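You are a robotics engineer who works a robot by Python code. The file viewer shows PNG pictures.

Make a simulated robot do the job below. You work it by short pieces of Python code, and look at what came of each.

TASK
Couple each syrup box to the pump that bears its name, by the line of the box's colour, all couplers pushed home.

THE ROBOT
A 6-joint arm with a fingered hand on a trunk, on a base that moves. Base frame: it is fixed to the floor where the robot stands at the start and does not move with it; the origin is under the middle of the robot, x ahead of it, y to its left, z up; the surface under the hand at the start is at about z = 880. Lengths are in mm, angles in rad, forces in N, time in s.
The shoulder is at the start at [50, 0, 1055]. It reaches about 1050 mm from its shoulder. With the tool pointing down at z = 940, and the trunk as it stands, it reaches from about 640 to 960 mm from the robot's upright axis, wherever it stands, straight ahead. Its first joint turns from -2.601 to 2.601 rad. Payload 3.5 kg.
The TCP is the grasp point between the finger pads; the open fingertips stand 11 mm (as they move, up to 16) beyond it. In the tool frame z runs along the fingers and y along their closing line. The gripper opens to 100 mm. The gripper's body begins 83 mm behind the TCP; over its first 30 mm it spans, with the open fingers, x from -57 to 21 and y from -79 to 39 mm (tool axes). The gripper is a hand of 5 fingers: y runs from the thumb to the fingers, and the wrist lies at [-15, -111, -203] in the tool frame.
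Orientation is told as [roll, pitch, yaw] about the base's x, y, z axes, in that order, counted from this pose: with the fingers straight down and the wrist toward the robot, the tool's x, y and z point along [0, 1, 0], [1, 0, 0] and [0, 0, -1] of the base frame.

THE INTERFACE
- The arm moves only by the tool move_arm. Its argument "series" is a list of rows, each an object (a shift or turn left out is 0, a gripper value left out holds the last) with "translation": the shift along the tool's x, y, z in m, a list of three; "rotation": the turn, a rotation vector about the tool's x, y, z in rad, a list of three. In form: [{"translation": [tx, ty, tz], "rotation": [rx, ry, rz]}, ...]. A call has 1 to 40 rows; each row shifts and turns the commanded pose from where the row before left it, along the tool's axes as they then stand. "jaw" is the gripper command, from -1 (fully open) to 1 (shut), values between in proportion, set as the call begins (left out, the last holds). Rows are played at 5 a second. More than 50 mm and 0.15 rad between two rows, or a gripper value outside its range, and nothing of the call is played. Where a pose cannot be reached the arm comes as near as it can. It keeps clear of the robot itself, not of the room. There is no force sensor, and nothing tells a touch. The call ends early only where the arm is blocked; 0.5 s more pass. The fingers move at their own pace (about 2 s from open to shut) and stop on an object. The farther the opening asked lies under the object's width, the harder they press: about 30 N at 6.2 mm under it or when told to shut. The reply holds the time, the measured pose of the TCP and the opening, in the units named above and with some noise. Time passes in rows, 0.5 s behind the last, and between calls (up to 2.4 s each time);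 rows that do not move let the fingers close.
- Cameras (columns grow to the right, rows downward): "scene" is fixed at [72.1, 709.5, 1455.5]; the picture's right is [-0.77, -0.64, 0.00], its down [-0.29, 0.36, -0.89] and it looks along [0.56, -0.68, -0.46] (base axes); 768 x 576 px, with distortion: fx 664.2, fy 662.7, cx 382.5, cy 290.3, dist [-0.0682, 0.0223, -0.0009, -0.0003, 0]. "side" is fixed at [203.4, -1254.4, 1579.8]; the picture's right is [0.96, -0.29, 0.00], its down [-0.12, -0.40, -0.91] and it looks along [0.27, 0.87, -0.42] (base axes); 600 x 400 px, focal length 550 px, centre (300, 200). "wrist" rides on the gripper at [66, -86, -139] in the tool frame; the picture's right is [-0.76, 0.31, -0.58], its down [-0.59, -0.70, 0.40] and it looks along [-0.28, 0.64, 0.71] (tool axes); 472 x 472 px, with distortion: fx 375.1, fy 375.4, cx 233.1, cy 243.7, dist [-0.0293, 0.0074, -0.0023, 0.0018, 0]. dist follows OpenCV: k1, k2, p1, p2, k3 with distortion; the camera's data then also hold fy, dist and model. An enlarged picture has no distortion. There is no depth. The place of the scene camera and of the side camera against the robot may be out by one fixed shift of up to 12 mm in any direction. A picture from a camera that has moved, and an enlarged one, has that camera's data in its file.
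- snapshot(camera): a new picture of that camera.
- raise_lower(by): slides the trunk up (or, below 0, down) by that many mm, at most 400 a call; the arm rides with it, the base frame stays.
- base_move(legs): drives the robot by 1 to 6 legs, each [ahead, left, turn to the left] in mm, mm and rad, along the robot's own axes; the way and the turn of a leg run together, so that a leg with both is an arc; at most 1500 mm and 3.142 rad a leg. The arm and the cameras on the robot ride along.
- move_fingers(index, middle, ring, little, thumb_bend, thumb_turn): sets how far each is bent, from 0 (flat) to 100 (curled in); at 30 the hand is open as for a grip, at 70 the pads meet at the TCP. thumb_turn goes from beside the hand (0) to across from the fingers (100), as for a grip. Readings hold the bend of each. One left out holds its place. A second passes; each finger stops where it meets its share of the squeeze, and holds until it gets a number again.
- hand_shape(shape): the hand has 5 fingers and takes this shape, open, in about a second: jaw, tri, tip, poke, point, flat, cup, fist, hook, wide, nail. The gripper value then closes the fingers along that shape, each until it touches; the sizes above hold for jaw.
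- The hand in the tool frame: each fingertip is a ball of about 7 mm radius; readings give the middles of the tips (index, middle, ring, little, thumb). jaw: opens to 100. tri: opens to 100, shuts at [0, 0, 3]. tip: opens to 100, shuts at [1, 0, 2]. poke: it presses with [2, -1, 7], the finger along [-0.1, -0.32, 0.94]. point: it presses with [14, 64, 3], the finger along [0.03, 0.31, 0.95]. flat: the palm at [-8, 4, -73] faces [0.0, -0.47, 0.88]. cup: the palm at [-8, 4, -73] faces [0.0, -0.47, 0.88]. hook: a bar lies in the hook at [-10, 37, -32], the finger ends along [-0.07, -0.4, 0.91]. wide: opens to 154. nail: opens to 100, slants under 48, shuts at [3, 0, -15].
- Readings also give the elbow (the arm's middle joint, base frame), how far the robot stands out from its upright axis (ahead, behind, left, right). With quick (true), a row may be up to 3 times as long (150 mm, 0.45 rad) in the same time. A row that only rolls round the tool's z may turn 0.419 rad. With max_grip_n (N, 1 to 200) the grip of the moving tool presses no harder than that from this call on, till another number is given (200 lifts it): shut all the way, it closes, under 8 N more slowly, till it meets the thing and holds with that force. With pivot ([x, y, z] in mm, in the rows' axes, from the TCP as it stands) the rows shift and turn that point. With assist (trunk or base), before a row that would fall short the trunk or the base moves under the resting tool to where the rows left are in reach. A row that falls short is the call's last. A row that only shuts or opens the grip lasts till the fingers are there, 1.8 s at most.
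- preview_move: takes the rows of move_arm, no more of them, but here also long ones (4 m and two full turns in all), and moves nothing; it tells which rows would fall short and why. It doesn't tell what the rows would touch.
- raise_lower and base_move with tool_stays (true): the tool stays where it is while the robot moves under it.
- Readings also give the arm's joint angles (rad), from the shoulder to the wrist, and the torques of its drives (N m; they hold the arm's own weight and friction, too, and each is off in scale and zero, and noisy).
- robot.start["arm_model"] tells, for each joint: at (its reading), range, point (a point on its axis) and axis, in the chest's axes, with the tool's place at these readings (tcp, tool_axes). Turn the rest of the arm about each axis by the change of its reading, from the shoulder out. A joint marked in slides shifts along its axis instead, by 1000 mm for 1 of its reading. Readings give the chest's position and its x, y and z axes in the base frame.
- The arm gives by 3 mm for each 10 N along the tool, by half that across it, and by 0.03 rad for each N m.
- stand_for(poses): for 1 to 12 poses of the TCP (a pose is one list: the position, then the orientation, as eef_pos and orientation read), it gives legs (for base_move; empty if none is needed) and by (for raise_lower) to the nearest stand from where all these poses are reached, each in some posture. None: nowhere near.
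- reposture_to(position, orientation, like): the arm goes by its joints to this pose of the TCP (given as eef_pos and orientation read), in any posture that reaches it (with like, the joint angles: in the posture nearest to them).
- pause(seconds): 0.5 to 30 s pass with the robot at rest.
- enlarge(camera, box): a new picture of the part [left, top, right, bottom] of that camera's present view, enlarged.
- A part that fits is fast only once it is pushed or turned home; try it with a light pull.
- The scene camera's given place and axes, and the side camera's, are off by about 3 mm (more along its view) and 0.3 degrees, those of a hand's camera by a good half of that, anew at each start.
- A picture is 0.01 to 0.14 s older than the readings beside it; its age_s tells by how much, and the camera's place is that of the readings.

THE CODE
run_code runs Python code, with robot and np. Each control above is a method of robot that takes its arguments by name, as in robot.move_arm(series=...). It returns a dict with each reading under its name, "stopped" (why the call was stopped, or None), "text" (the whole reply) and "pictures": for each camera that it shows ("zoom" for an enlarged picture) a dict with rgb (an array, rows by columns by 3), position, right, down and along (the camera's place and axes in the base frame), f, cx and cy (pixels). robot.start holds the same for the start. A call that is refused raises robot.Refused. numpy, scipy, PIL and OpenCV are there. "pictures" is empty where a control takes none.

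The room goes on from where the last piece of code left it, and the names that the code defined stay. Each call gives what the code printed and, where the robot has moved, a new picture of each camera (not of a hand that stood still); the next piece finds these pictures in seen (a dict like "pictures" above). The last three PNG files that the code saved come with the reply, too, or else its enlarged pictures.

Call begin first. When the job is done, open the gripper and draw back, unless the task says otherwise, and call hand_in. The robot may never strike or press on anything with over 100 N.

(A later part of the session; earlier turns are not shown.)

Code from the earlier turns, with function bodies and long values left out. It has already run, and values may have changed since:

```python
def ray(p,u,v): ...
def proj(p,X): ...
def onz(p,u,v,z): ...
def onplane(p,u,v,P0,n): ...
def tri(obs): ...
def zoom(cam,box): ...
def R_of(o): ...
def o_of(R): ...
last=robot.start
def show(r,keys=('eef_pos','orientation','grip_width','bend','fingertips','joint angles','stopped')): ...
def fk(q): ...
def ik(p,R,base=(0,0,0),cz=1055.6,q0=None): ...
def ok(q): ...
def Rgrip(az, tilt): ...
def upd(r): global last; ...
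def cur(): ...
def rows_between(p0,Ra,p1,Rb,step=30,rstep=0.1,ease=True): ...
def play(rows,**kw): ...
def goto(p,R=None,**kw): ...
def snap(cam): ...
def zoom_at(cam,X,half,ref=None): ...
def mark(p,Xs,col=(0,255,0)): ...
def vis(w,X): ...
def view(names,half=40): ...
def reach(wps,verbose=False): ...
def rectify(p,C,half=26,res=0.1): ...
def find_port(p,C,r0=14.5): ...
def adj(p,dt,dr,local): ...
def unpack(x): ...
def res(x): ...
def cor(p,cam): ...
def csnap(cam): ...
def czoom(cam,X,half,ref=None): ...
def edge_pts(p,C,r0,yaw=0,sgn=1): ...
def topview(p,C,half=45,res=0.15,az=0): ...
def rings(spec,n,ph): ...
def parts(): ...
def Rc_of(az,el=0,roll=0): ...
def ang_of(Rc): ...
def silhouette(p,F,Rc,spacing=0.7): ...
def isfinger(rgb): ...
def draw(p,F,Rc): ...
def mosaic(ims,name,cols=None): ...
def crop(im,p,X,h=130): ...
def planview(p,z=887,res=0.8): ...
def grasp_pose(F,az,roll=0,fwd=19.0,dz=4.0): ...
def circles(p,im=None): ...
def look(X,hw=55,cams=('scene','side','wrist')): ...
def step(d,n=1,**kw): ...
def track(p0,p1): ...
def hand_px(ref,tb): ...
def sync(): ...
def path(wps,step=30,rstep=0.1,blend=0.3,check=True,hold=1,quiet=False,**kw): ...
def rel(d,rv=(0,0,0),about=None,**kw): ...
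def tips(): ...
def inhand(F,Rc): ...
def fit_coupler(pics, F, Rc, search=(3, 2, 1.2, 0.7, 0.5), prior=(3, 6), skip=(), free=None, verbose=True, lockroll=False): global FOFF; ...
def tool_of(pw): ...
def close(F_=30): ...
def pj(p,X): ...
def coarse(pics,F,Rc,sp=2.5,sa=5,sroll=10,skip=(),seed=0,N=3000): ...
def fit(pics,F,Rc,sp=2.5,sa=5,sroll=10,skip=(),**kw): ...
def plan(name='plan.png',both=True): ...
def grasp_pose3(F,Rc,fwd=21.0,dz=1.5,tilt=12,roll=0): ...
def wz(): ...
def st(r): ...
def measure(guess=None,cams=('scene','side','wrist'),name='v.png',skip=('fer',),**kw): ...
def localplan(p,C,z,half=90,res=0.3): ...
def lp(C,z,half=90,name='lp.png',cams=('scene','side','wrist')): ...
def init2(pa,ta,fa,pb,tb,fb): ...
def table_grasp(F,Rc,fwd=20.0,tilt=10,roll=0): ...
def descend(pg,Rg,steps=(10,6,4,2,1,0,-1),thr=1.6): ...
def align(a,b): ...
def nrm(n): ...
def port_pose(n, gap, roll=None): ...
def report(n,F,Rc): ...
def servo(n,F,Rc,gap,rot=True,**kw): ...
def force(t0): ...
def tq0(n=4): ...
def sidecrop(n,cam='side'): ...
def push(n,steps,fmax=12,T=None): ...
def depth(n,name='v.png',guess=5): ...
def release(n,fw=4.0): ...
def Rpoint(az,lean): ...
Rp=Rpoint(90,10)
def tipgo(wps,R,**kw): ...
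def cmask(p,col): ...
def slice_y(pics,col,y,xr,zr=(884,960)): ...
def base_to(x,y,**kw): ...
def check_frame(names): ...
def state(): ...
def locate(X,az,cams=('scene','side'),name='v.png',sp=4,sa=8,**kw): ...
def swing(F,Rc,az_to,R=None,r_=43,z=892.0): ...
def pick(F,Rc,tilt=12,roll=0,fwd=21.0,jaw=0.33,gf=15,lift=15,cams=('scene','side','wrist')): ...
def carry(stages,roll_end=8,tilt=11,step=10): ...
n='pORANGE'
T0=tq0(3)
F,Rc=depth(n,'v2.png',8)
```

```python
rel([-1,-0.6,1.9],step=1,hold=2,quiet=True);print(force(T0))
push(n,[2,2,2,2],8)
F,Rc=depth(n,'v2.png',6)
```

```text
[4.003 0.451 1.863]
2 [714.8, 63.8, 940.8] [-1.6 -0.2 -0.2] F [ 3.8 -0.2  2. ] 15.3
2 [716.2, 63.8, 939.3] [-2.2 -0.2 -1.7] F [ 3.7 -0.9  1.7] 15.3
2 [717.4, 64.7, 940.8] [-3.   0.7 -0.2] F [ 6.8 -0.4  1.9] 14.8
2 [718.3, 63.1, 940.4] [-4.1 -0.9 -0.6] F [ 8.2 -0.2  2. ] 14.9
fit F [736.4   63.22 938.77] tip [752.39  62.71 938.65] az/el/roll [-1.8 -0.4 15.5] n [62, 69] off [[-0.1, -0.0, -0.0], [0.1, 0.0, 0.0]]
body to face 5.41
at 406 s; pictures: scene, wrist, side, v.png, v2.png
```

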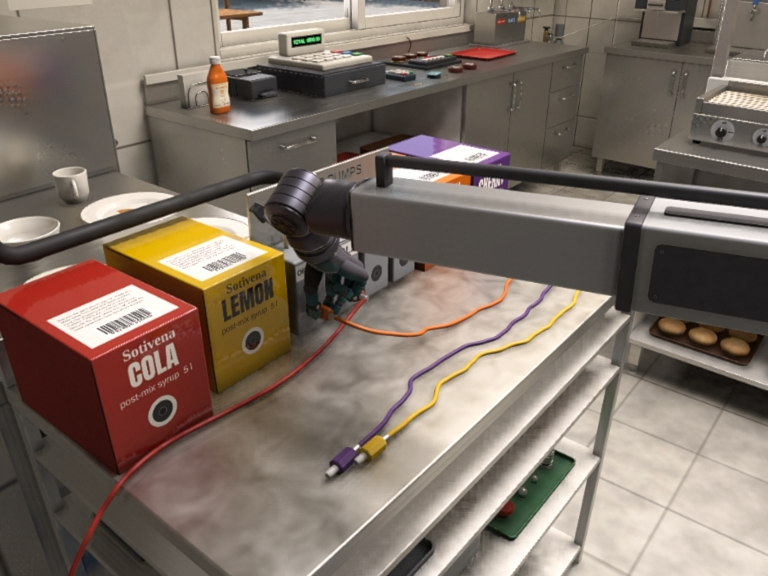

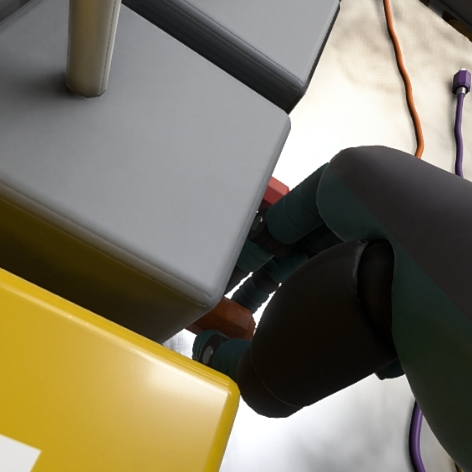

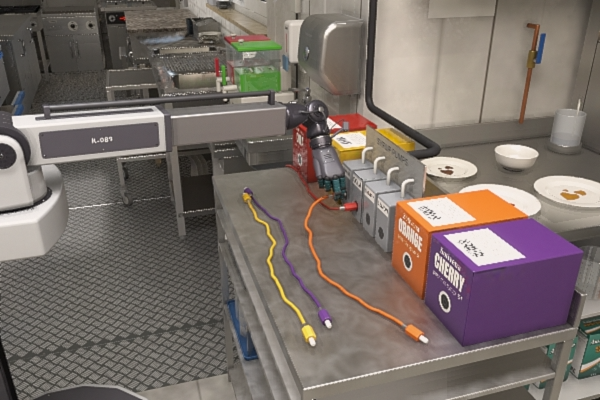

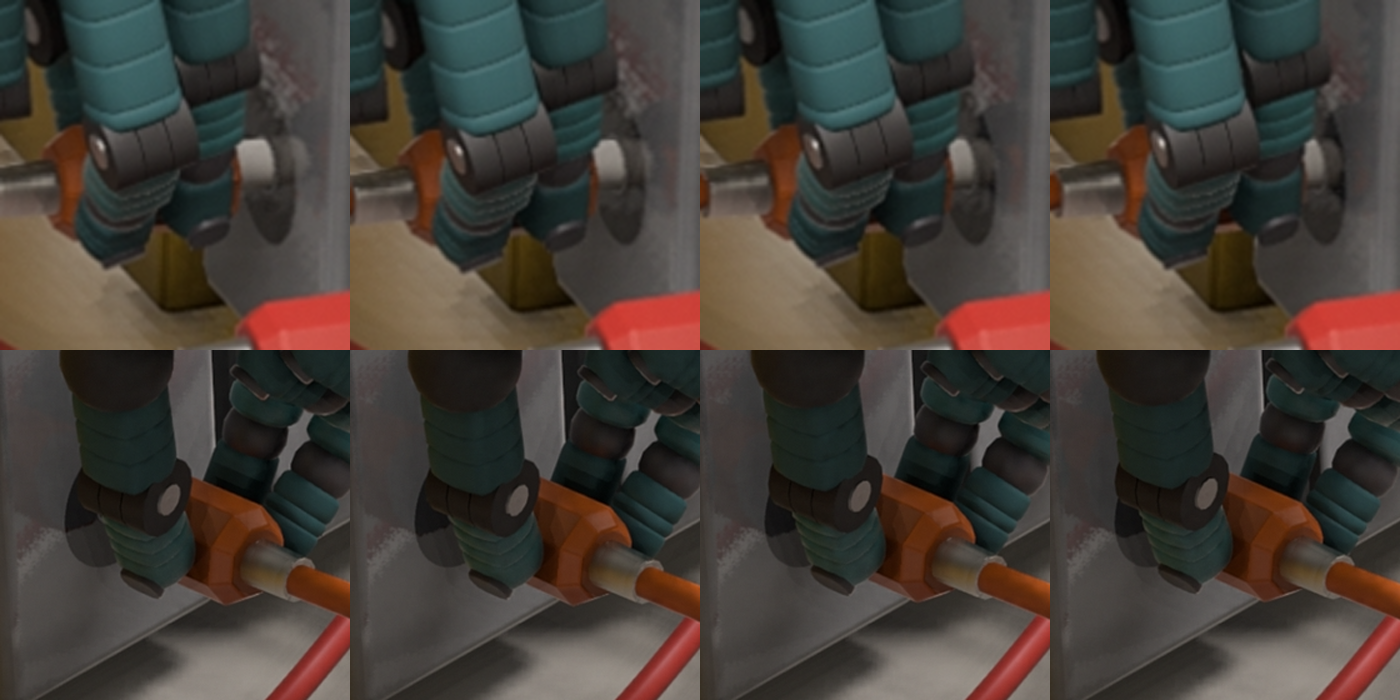

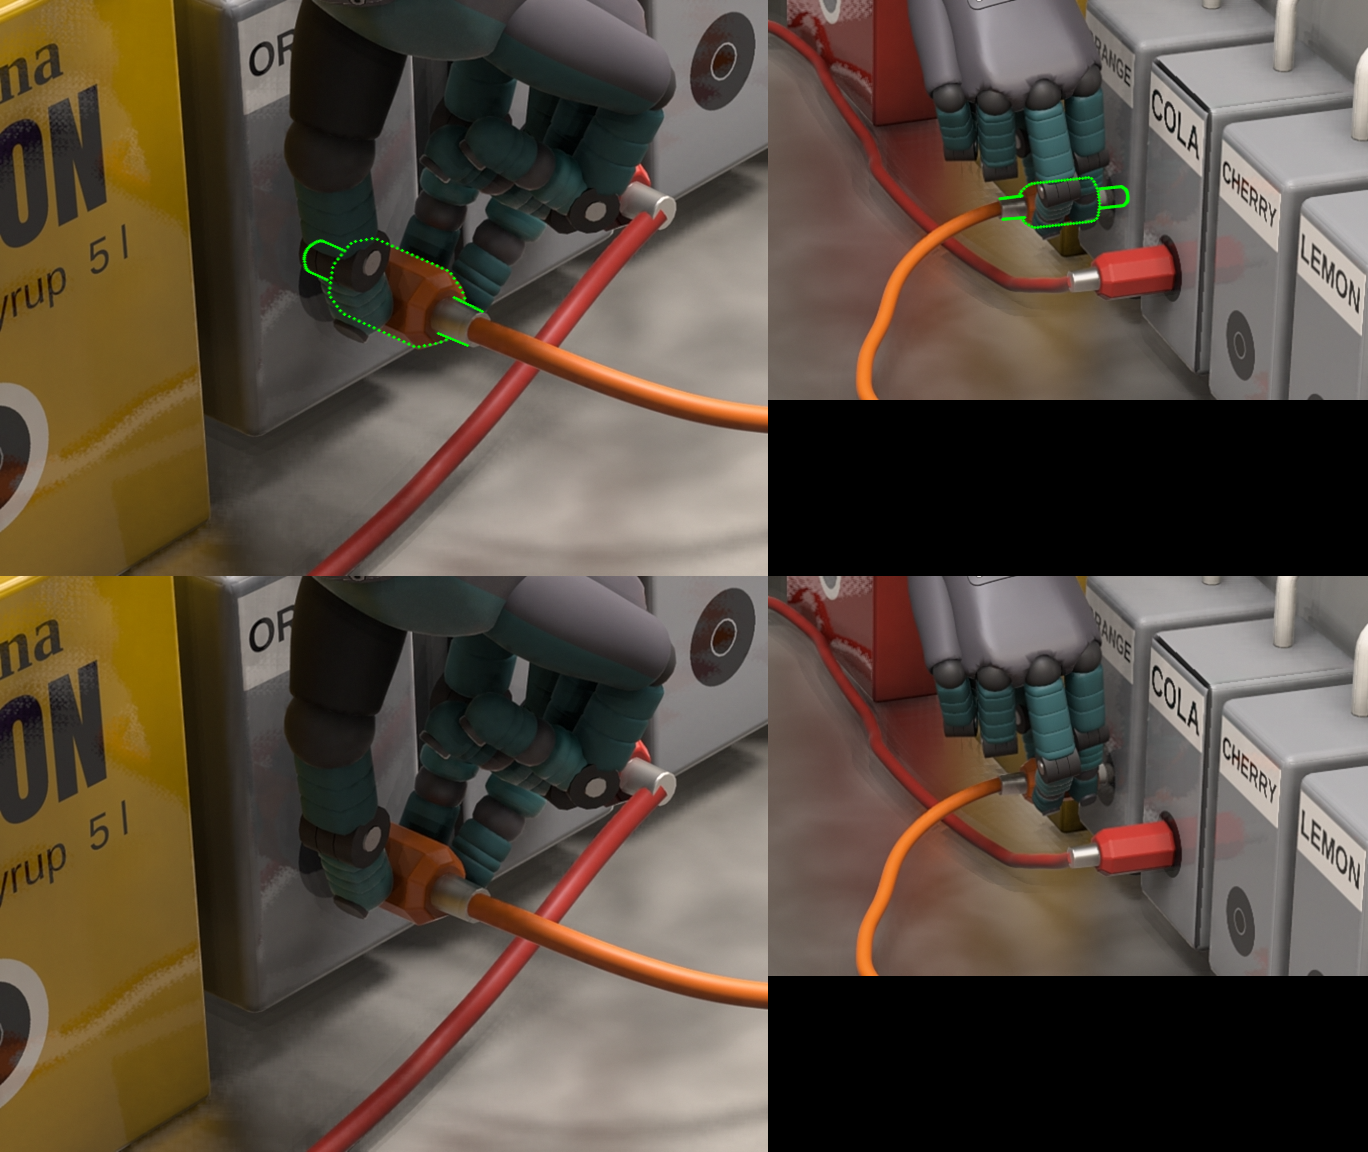

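```python
r=upd(robot.move_arm(series=[{}]*2,jaw=1,max_grip_n=20));st(r)
push(n,[2.5,2.5,2,1.5,1.5],15)
st(last)
F,Rc=depth(n,'v2.png',1)
```

```text
406.9 w 14.4 [[8.2, 14.3, 3.1], [-8.0, 14.4, 3.7]] [-0.4, -15.8, 2.8] [66.0, 64.0, 100.0, 100.0, 65.0, 100.0]
2.5 [720.0, 63.6, 940.8] [-4.9 -0.4 -0.2] F [11.4 -1.2  2.1] 14.3
2.5 [721.7, 63.9, 940.4] [-5.7 -0.1 -0.6] F [10.5 -1.3  1.7] 14.0
2 [722.9, 64.5, 940.3] [-6.5  0.4 -0.7] F [12.3 -1.2  2.9] 13.8
1.5 [723.4, 64.5, 940.4] [-7.5  0.4 -0.6] F [15.3 -0.1  3. ] 13.8
411.4 w 13.8 [[7.7, 14.4, 3.1], [-7.2, 14.7, 4.9]] [-1.3, -15.3, 3.1] [66.0, 64.0, 100.0, 100.0, 65.0, 100.0]
fit F [741.32  62.89 938.8 ] tip [757.32  62.66 938.78] az/el/roll [-0.8 -0.1 10.5] n [61, 66] off [[-0.0, -0.0, -0.0], [0.0, 0.0, 0.0]]
body to face 0.48
at 411 s; pictures: scene, wrist, side, v.png, v2.png
```

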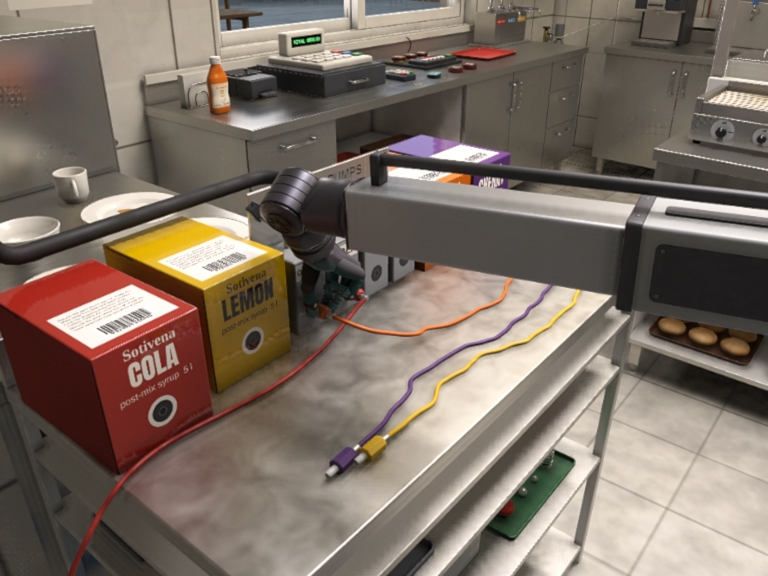

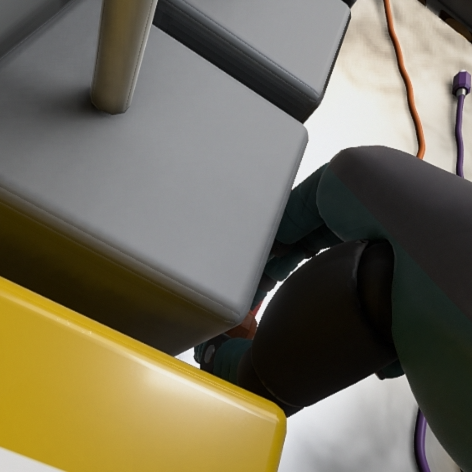

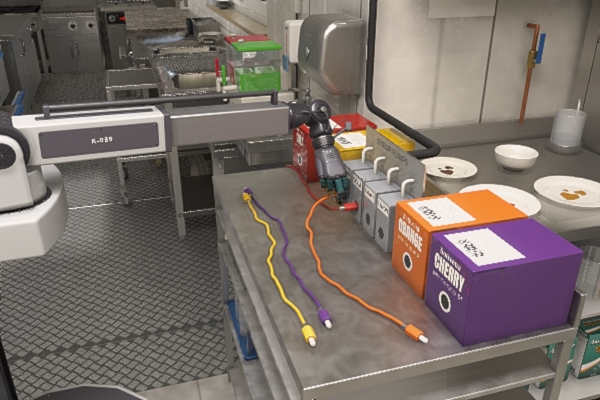

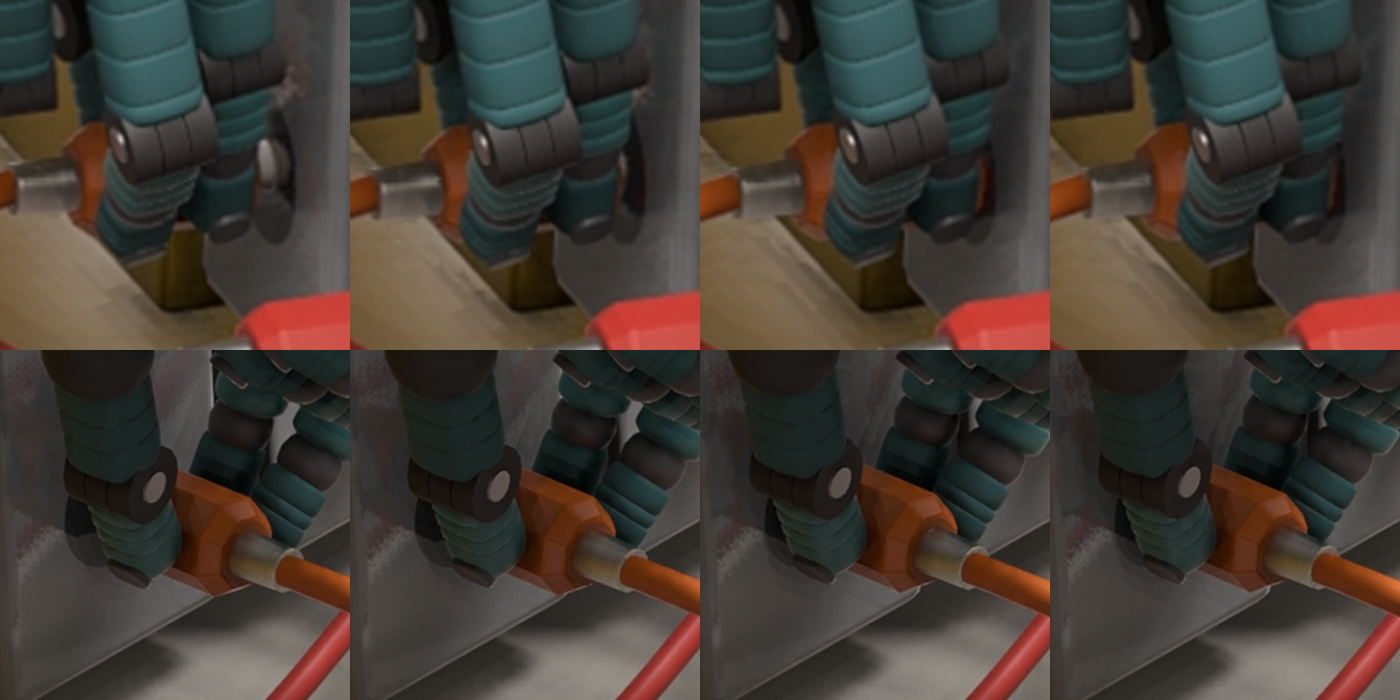

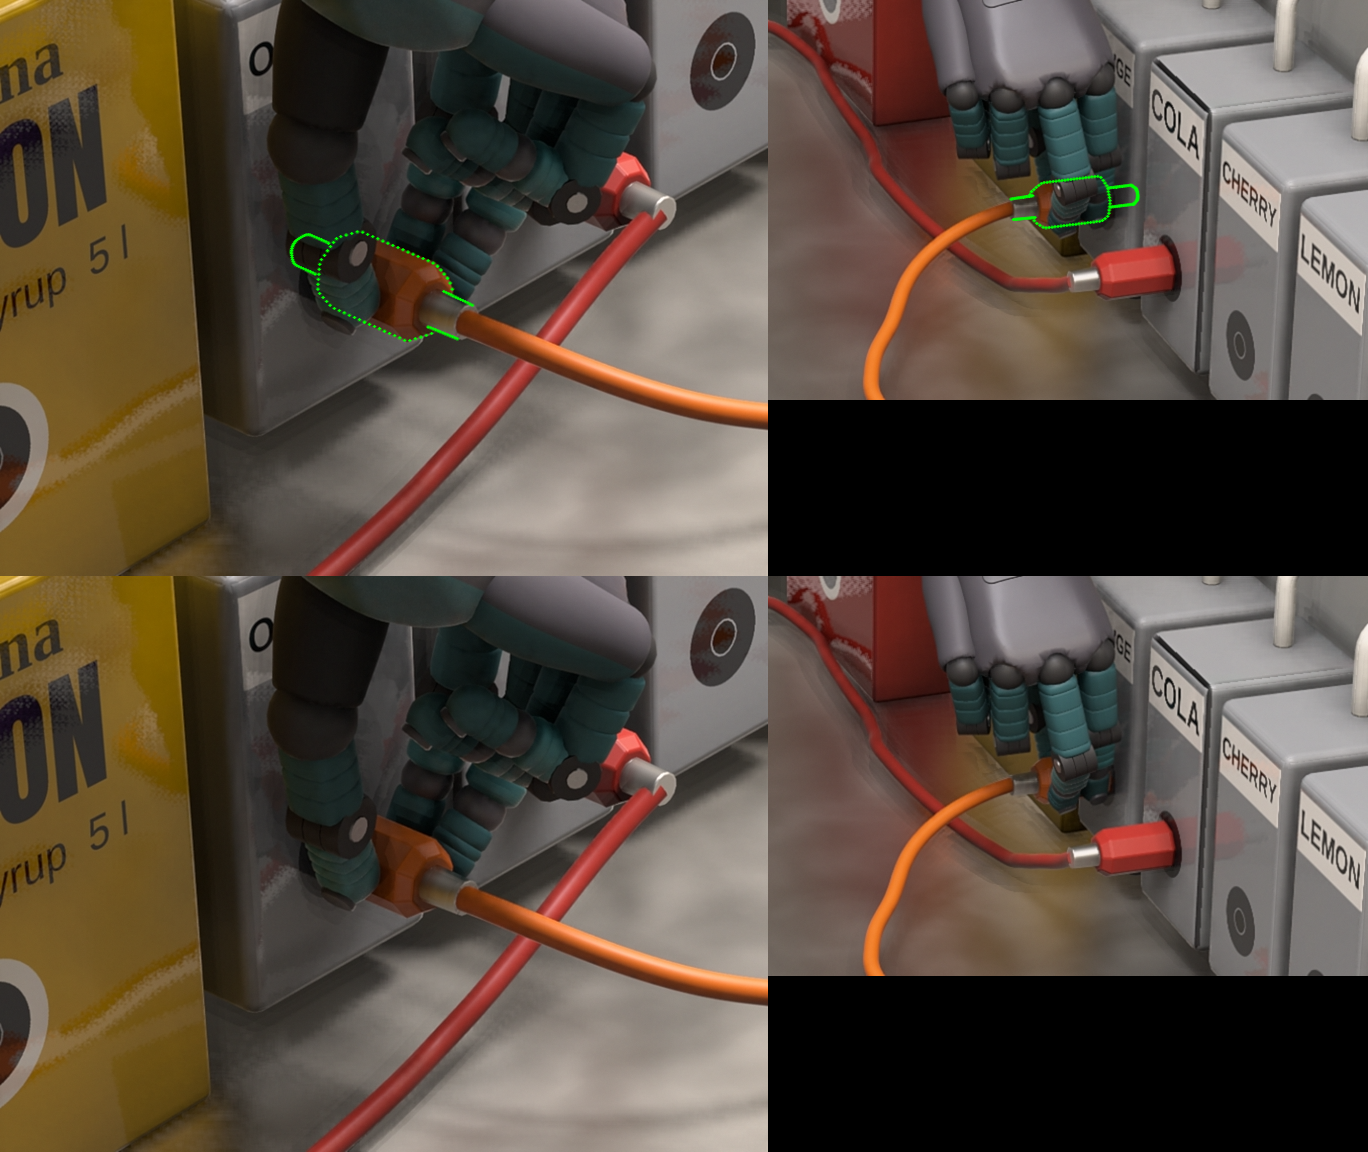

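```python
def pulltest(n):
    rel(-6*nrm(n),step=3,quiet=True);upd(robot.move_arm(series=[{}]*2,jaw=1,max_grip_n=15));tot=0
    for i in range(8):
        f_=force(T0);print('pull',f_.round(1))
        if f_@nrm(n)<-4: break
        rel(-1.5*nrm(n),step=2,quiet=True,hold=2)
    im=[sidecrop(n),sidecrop(n,'scene')];return im
im=pulltest(n)
release(n,3.5)
path([([600,-60,1150],Rgrip(30,10)),([560,-330,1200],Rgrip(75,0))])
mosaic(im,'v.png');depth(n,'v2.png',0.5);plan()
```

```text
pull [ 3.4 -2.   2.7]
pull [ 0.6 -2.1  2.1]
pull [-2.6 -1.3  2.2]
pull [-6.1 -3.2  0.9]
at [ 637.3   63.7 1049.6] err [-2.6 -0.2 -1.4] rot err [-0.04 -0.28 -0.23] w 37.7 tq [-0.29, 15.04, -1.05, 3.14, -0.48, -0.12, 0.03]
at [ 558.8 -330.9 1199.3] err [-1.2 -0.9 -0.7] rot err [0.31 0.04 0.05] w 37.7 tq [-0.68, 14.48, -1.33, 9.54, 0.46, 0.77, 0.06]
fit F [741.26  64.03 939.41] tip [757.25  64.34 939.78] az/el/roll [ 1.1  1.3 15. ] n [90, 94] off [[-0.1, 0.0, -0.0], [0.1, -0.0, 0.0]]
body to face 0.54
at 428 s; pictures: scene, wrist, side, v.png, v2.png, plan.png
```

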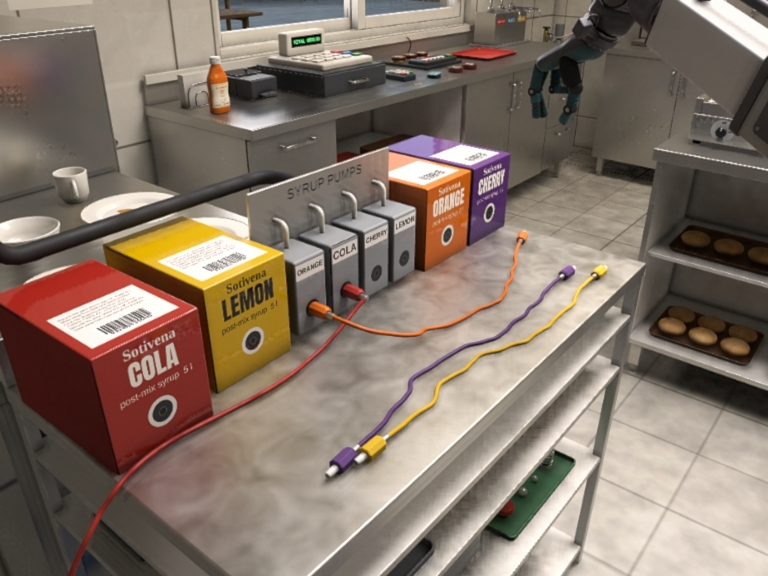

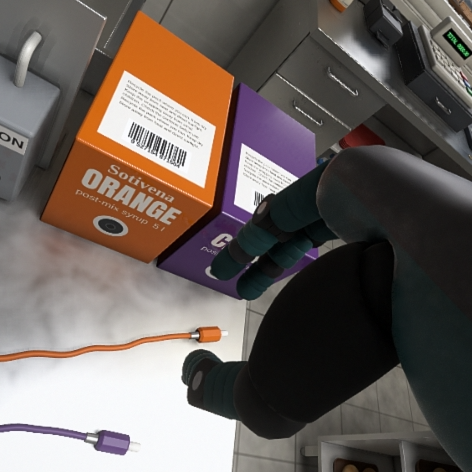

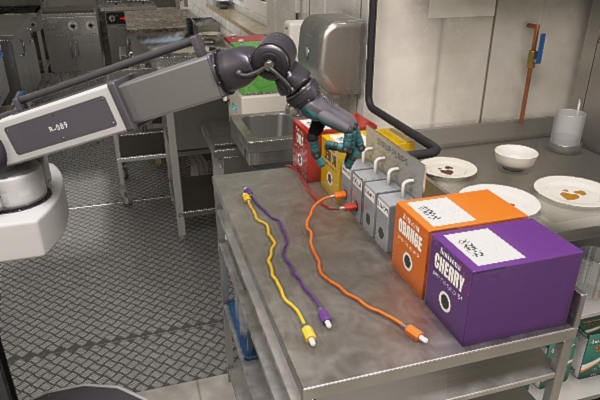

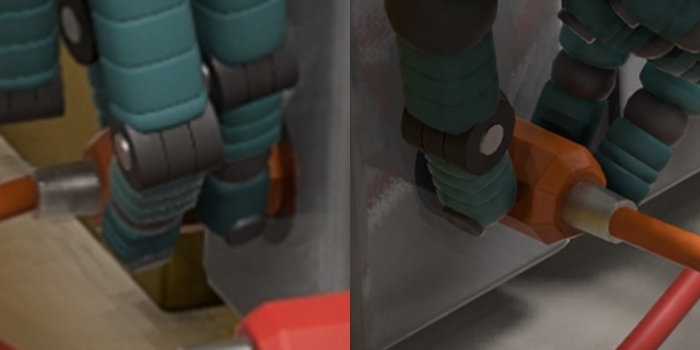

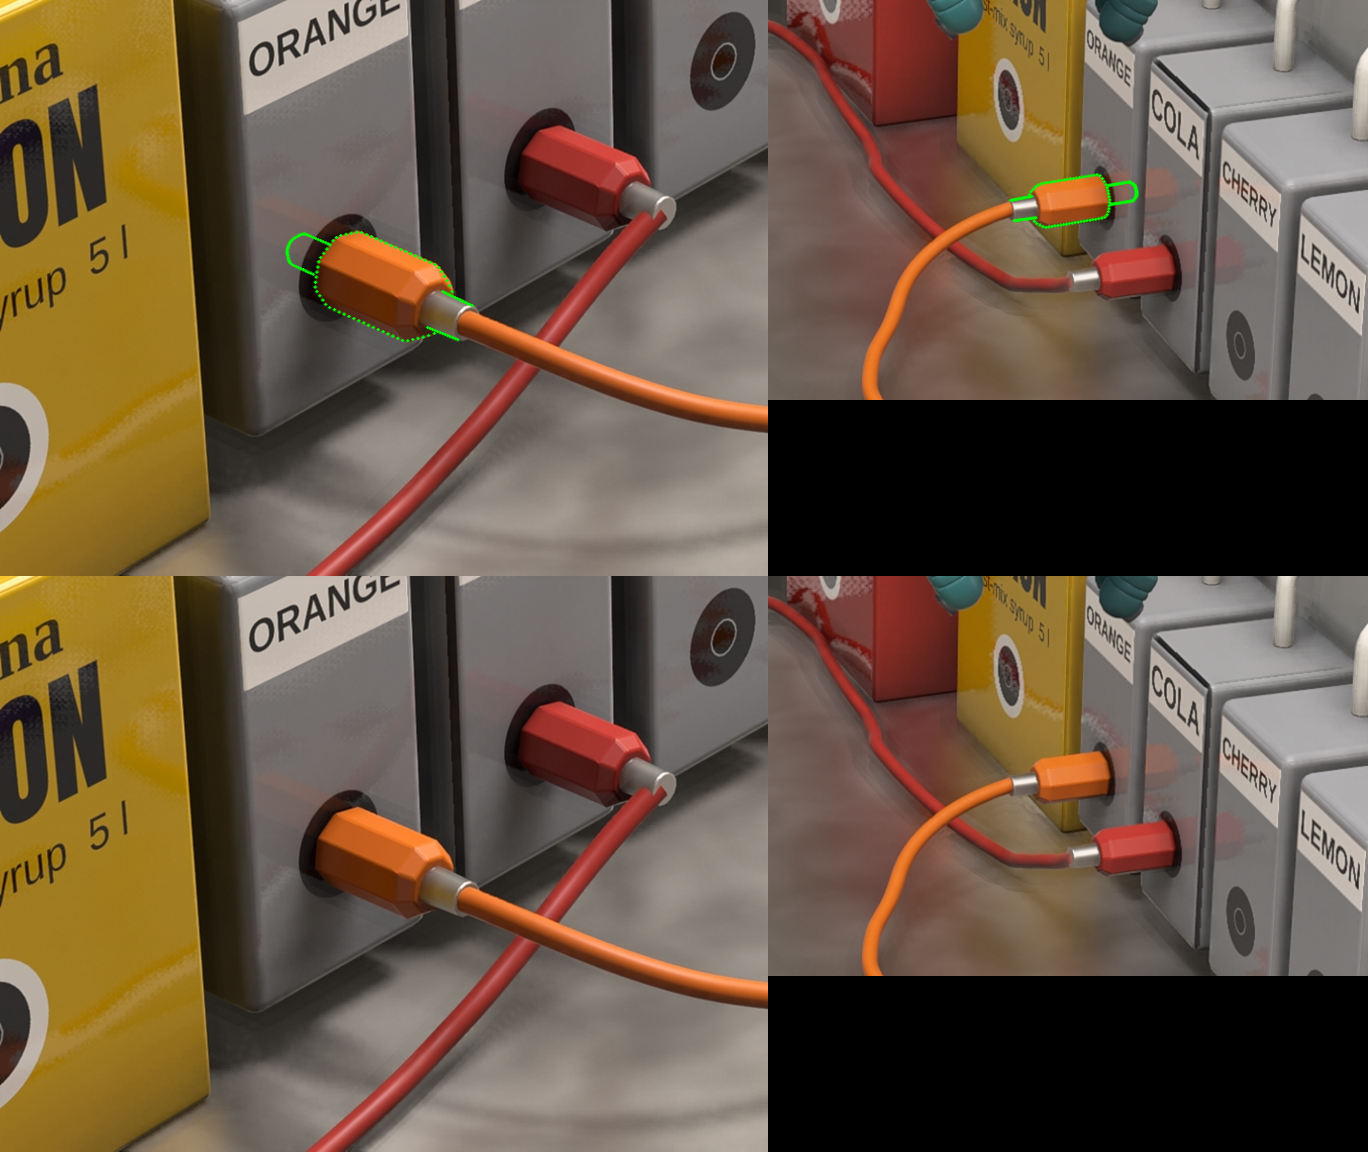

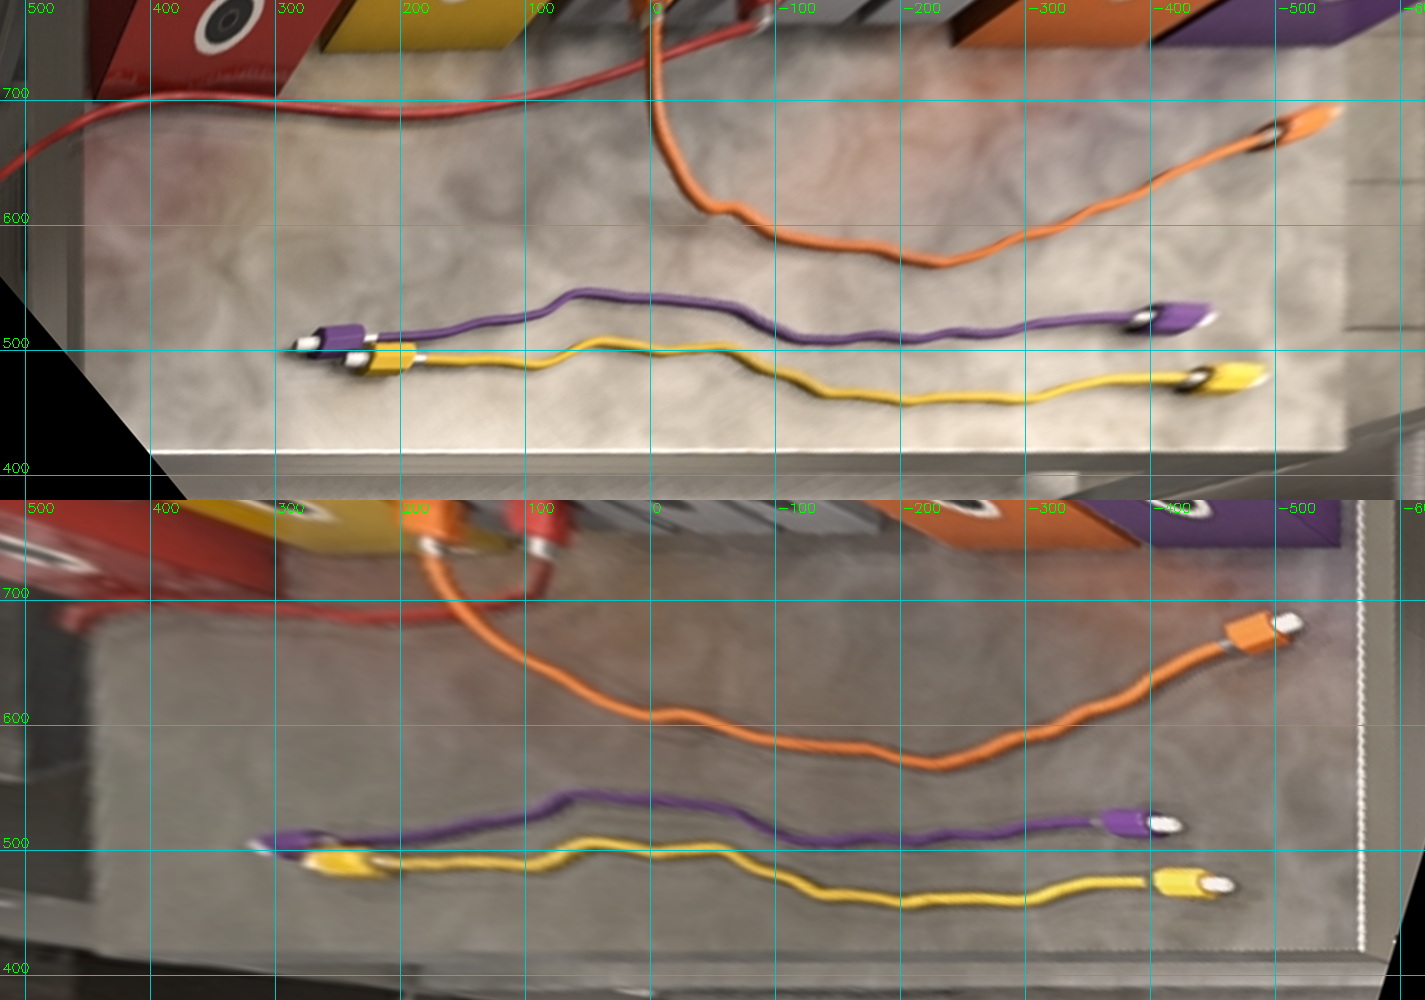

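```python
F,Rc=locate([670,-490],-68)
def gp(p,az,tilt=11,roll=0): return (np.array(p,float),Rc_of(az,0,roll)@Rgrip(0,tilt))
def best_stand(poses,xs=range(-160,61,20),ys=range(-300,301,50),cz=1210,top=4):
    out=[]
    for bx in xs:
        for by in ys:
            m=9
            for p,R in poses:
                w=p+R@np.array([-15,-111,-203.])-np.array([bx+50,by,cz]);d=np.linalg.norm(w)
                h=R@np.array([0,0.601,0.799]);ang=np.arccos(h@w/d)
                m=min(m,(d-480)/250,(811-d)/250,2.007-ang)
            out.append((round(m,2),bx,by))
    out.sort(reverse=True);res=[]
    for m,bx,by in out[:top]:
        res.append((m,bx,by,min(ok(ik(p,R,(bx,by,0),cz)) for p,R in poses)))
    return res
for roll in (0,6):
    print(roll,'ora',best_stand([gp([592,-495,895],-88,11,roll),gp([592,-495,945],-88,11,roll),gp([724,-317,941],0,9,8)]))
    print(roll,'pur',best_stand([gp([519,-397,895],-90,11,roll),gp([519,-397,945],-90,11,roll),gp([724,-477,941],0,9,8)]))
    print(roll,'yel',best_stand([gp([474,-400,895],-90,11,roll),gp([474,-400,945],-90,11,roll),gp([724,-177,941],0,9,8)]))
```

```text
fit F [ 674.65 -511.35  893.73] tip [ 680.08 -526.41  893.77] az/el/roll [-70.2   0.1   0.8] n [72, 144] off [[-0.1, 0.0, -0.1], [0.1, -0.0, 0.1]]
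0 ora [(np.float64(0.14), 60, 50, 0.13), (np.float64(0.13), 60, 0, 0.13), (np.float64(0.12), 40, 0, 0.12), (np.float64(0.11), 60, -50, 0.11)]
0 pur [(np.float64(0.15), 60, 100, 0.16), (np.float64(0.14), 40, 100, 0.14), (np.float64(0.13), 60, 50, 0.13), (np.float64(0.12), 40, 50, 0.12)]
0 yel [(np.float64(0.23), 60, 200, 0.23), (np.float64(0.22), 40, 200, 0.22), (np.float64(0.21), 60, 150, 0.21), (np.float64(0.2), 40, 150, 0.2)]
6 ora [(np.float64(0.21), 60, 50, 0.2), (np.float64(0.2), 60, 0, 0.2), (np.float64(0.19), 40, 0, 0.19), (np.float64(0.18), 60, -50, 0.18)]
6 pur [(np.float64(0.22), 60, 100, 0.22), (np.float64(0.2), 60, 50, 0.2), (np.float64(0.19), 40, 50, 0.19), (np.float64(0.18), 60, 0, 0.18)]
6 yel [(np.float64(0.29), 60, 200, 0.29), (np.float64(0.28), 40, 200, 0.28), (np.float64(0.27), 60, 150, 0.27), (np.float64(0.27), 20, 200, 0.26)]
at 428 s; pictures: v.png
```

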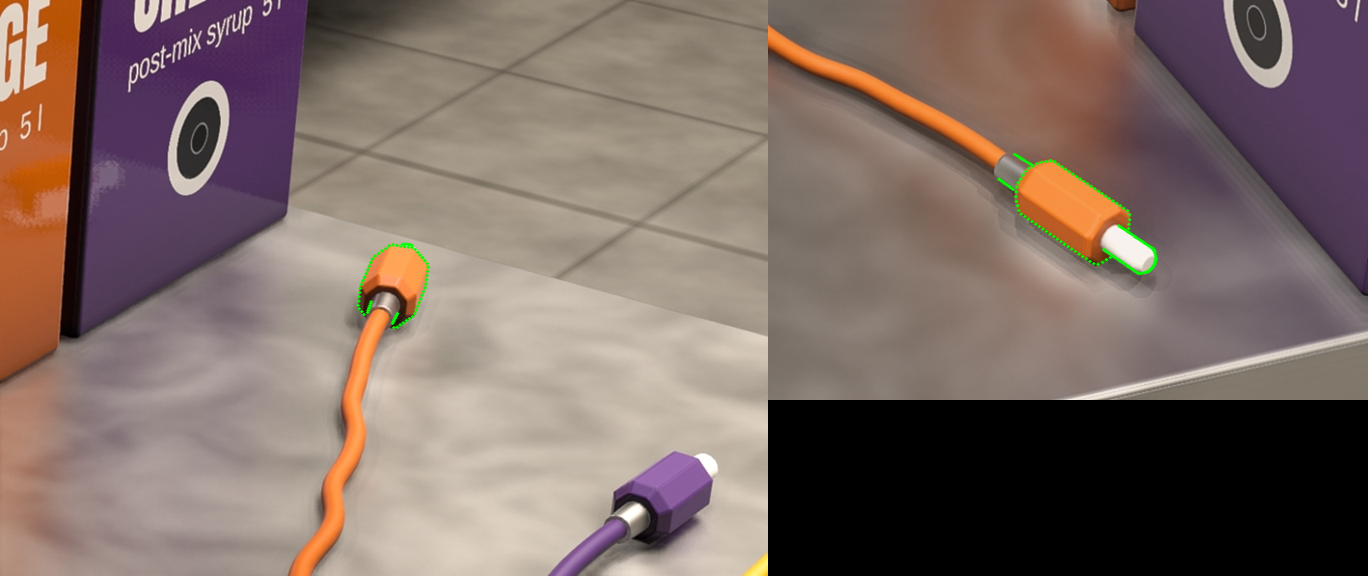

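```python
r=upd(robot.raise_lower(by=float(last['trunk travel left (down, up)'][1])-2));sync();print(last['chest position'])
base_to(40,0,tool_stays=True)
r=upd(robot.hand_shape(shape='point'));tipt=np.array(r['fingertips'][0]);print(tipt)
tipgo([[660,-440,1050],[675,-455,925]],Rp)
tipgo([[675,-455,905]],Rp,step=8);tipgo([[675,-455,891]],Rp,step=5,hold=2)
tipgo([[640,-462,890.5]],Rp,step=6);i1=czoom('side',[620,-450,890],60)
tipgo([[598,-466,890.5]],Rp,step=6);i2=czoom('side',[620,-450,890],60)
tipgo([[604,-466,894],[607,-466,960],[590,-400,1100]],Rp,step=20)
a=czoom('scene',[590,-490,893],48);b=czoom('side',[590,-490,893],33);mosaic([i1,i2,a,b],'v.png',2)
```

```text
[-132.7, 2.8, 1212.1]
[41.1, 2.2, 0.006] [40.6, 1.5, 1211.6] [556.9, -330.5, 1219.3]
[14.1 64.5 -5.7]
at [ 611.7 -470.1  929.9] err [ 1.2 -1.  -0.7] rot err [-0.   -0.15 -0.11] w 92.9 tq [-0.1, 14.68, -1.01, -3.2, 0.77, 0.37, 0.12]
at [ 610.8 -469.   909.6] err [ 0.3  0.1 -1. ] rot err [-0.   -0.15 -0.11] w 92.9 tq [-1.1, 14.78, -0.69, -3.21, 0.8, 0.3, 0.0]
at [ 610.3 -468.4  895.9] err [-0.2  0.7 -0.7] rot err [-0.   -0.15 -0.11] w 92.9 tq [-0.48, 14.8, -1.21, -4.11, 0.75, 0.29, 0.08]
at [ 576.6 -476.5  893.5] err [ 1.1 -0.4 -2.6] rot err [-0.   -0.15 -0.11] w 92.9 tq [0.33, 14.71, -1.53, -3.54, 0.71, 0.26, -0.03]
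at [ 533.8 -480.6  896.1] err [ 0.3 -0.5  0. ] rot err [ 0.    0.43 -0.11] w 92.9 tq [-0.53, 14.1, -0.89, -3.65, 0.67, 0.13, 0.11]
at [ 527.3 -413.7 1105.2] err [ 1.8  0.4 -0.4] rot err [ 0.    0.43 -0.17] w 92.9 tq [-0.5, 11.7, -1.13, 5.79, 0.83, 0.18, 0.05]
at 450 s; pictures: scene, wrist, side, v.png
```

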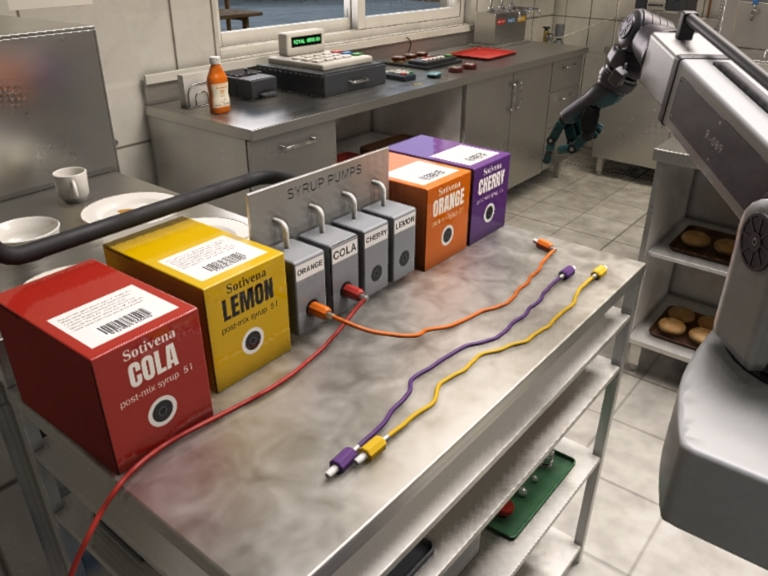

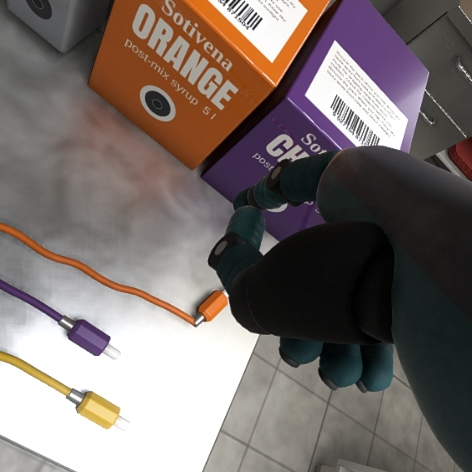

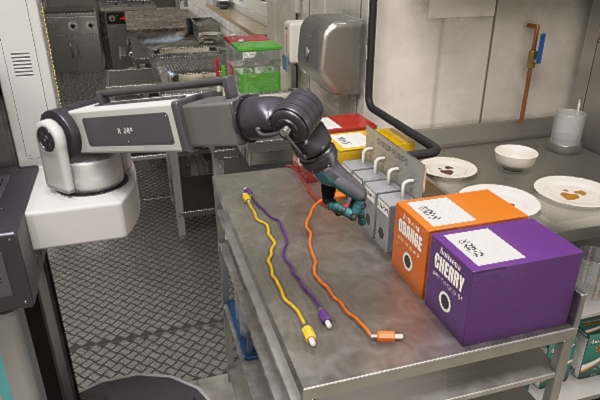

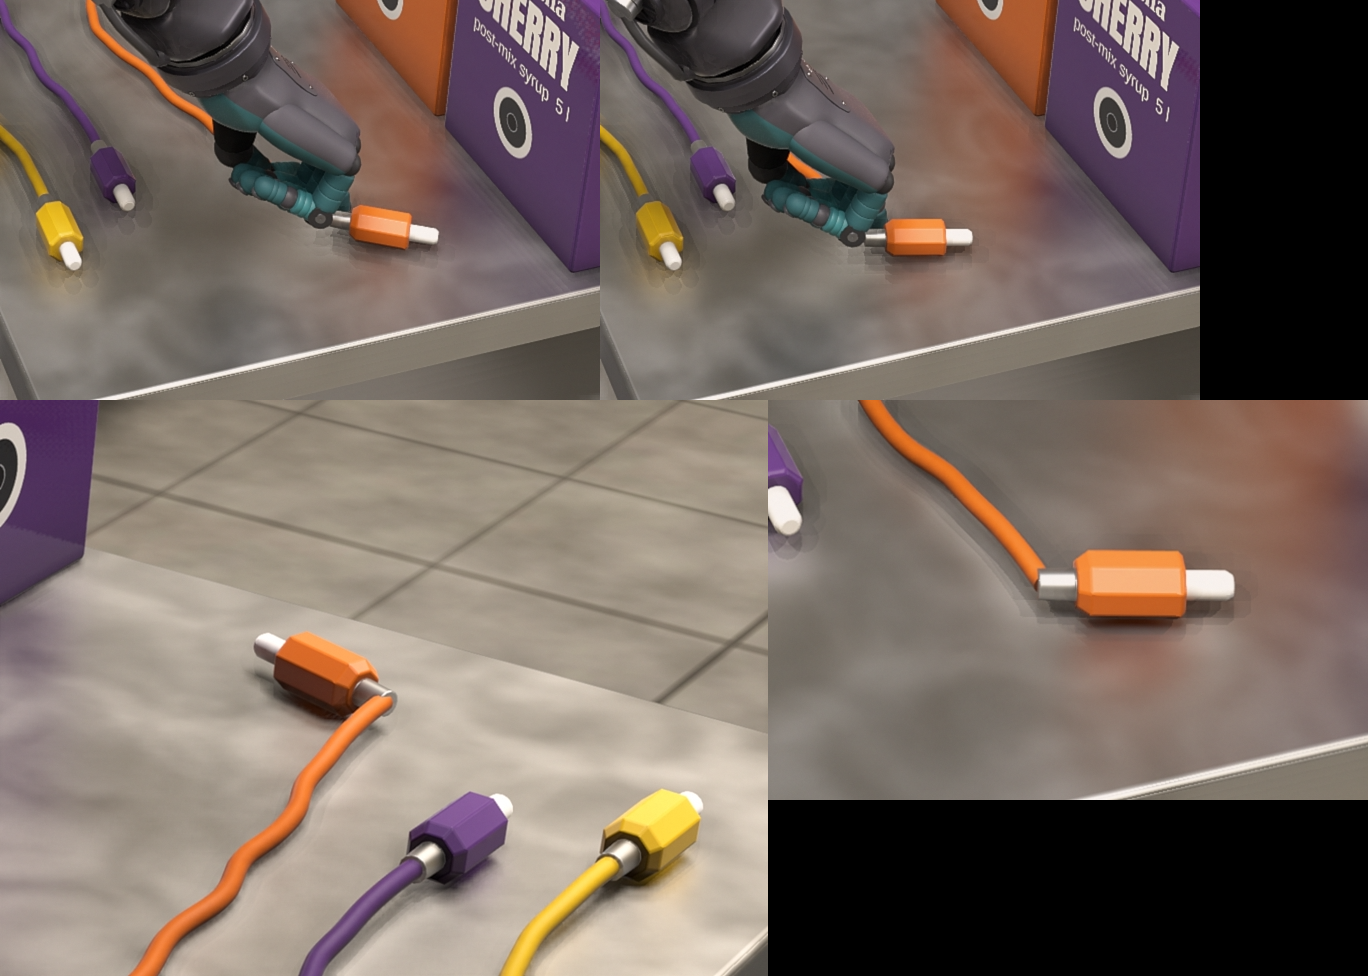

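```python
F,Rc=init2(a,(258,645-400),(390,700-400),b,(1233-768,585-400),(1039-768,585-400))
F,Rc,ims=fit([a,b],F,Rc,sp=1.5,sa=3,sroll=5)
r=upd(robot.hand_shape(shape='tri'))
pg,Rg=table_grasp(F,Rc,21,12);goto(pg+[0,0,100],Rg,jaw=0.33)
F,Rc,L=pick(F,Rc)
```

```text
tip [ 643.077 -499.061  892.965] [0.18, 0.18] fer [ 583.38  -482.137  894.149] [0.01, 0.01] 62.06074083462208
fit F [ 627.32 -494.46  893.68] tip [ 642.52 -499.44  893.8 ] az/el/roll [-18.1   0.4   4.4] n [125, 159] off [[-0.1, -0.0, -0.1], [0.1, 0.0, 0.1]]
at [ 608.3 -488.6  996.5] err [ 0.9 -0.7  1.4] rot err [ 0.03 -0.1  -0.11] w 34.6 tq [-0.34, 13.68, -1.37, -1.4, -0.42, 0.32, -0.05]
at [ 607.1 -487.7  911.1] err [-0.3  0.2  0. ] rot err [-0.03  0.1   0.06] w 34.6 tq [-0.59, 14.73, -1.14, -4.05, -0.46, 0.35, 0.04]
9 [608.0, -487.8, 904.0] [-0.53 13.92 -0.98 -4.87 -0.52  0.23  0.01]
5 [607.7, -489.3, 900.0] [-0.17 14.62 -0.7  -4.98 -0.33  0.09  0.05]
3 [606.9, -487.9, 897.9] [-0.48 14.02 -1.13 -5.34 -0.48  0.27  0.04]
1.5 [607.1, -488.6, 896.1] [-0.7  13.99 -0.7  -5.05 -0.54  0.19  0.08]
0.5 [607.3, -489.1, 894.9] [-0.56 13.81 -0.98 -5.5  -0.53  0.13  0.04]
-0.5 [607.7, -488.7, 893.8] [-0.63 14.24 -0.91 -5.09 -0.42  0.23  0.02]
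-1.5 [608.1, -489.0, 893.5] [-1.54 12.37 -1.04 -4.21 -0.14  0.25  0.06]
touch
[-0.08, 13.92, -0.8, -5.3, -0.42, 0.22, -0.13]
466.7 w 19.5 [[9.0, 16.6, 2.3], [-9.0, 14.3, 3.3]] [0.2, -15.6, 1.1] [64.0, 64.0, 100.0, 100.0, 62.0, 100.0]
467.7 w 17.2 [[9.0, 14.6, 3.7], [-8.7, 14.2, 2.6]] [0.0, -14.5, 2.7] [63.0, 65.0, 100.0, 100.0, 63.0, 100.0]
at [ 607.5 -487.2  909.1] err [ 0.1  0.7 -0.4] rot err [-0.03  0.1   0.06] w 17.1 tq [-0.72, 14.52, -0.9, -4.01, -0.46, 0.25, 0.02]
469.1 w 17.1 [[9.0, 14.6, 3.7], [-8.7, 14.2, 2.6]] [0.0, -14.5, 2.7] [63.0, 65.0, 100.0, 100.0, 63.0, 100.0]
fit F [ 625.34 -495.65  908.22] tip [ 640.31 -501.3   908.12] az/el/roll [-20.7  -0.4   1.7] n [36, 93, 114] off [[-0.1, 0.0, -0.1], [-0.0, -0.0, -0.0], [1.0, 0.3, 1.4]]
in hand [18.6  0.6  4.7] tilt 12.5 side 2.5
at 469 s; pictures: scene, wrist, side, v2.png, v.png
```

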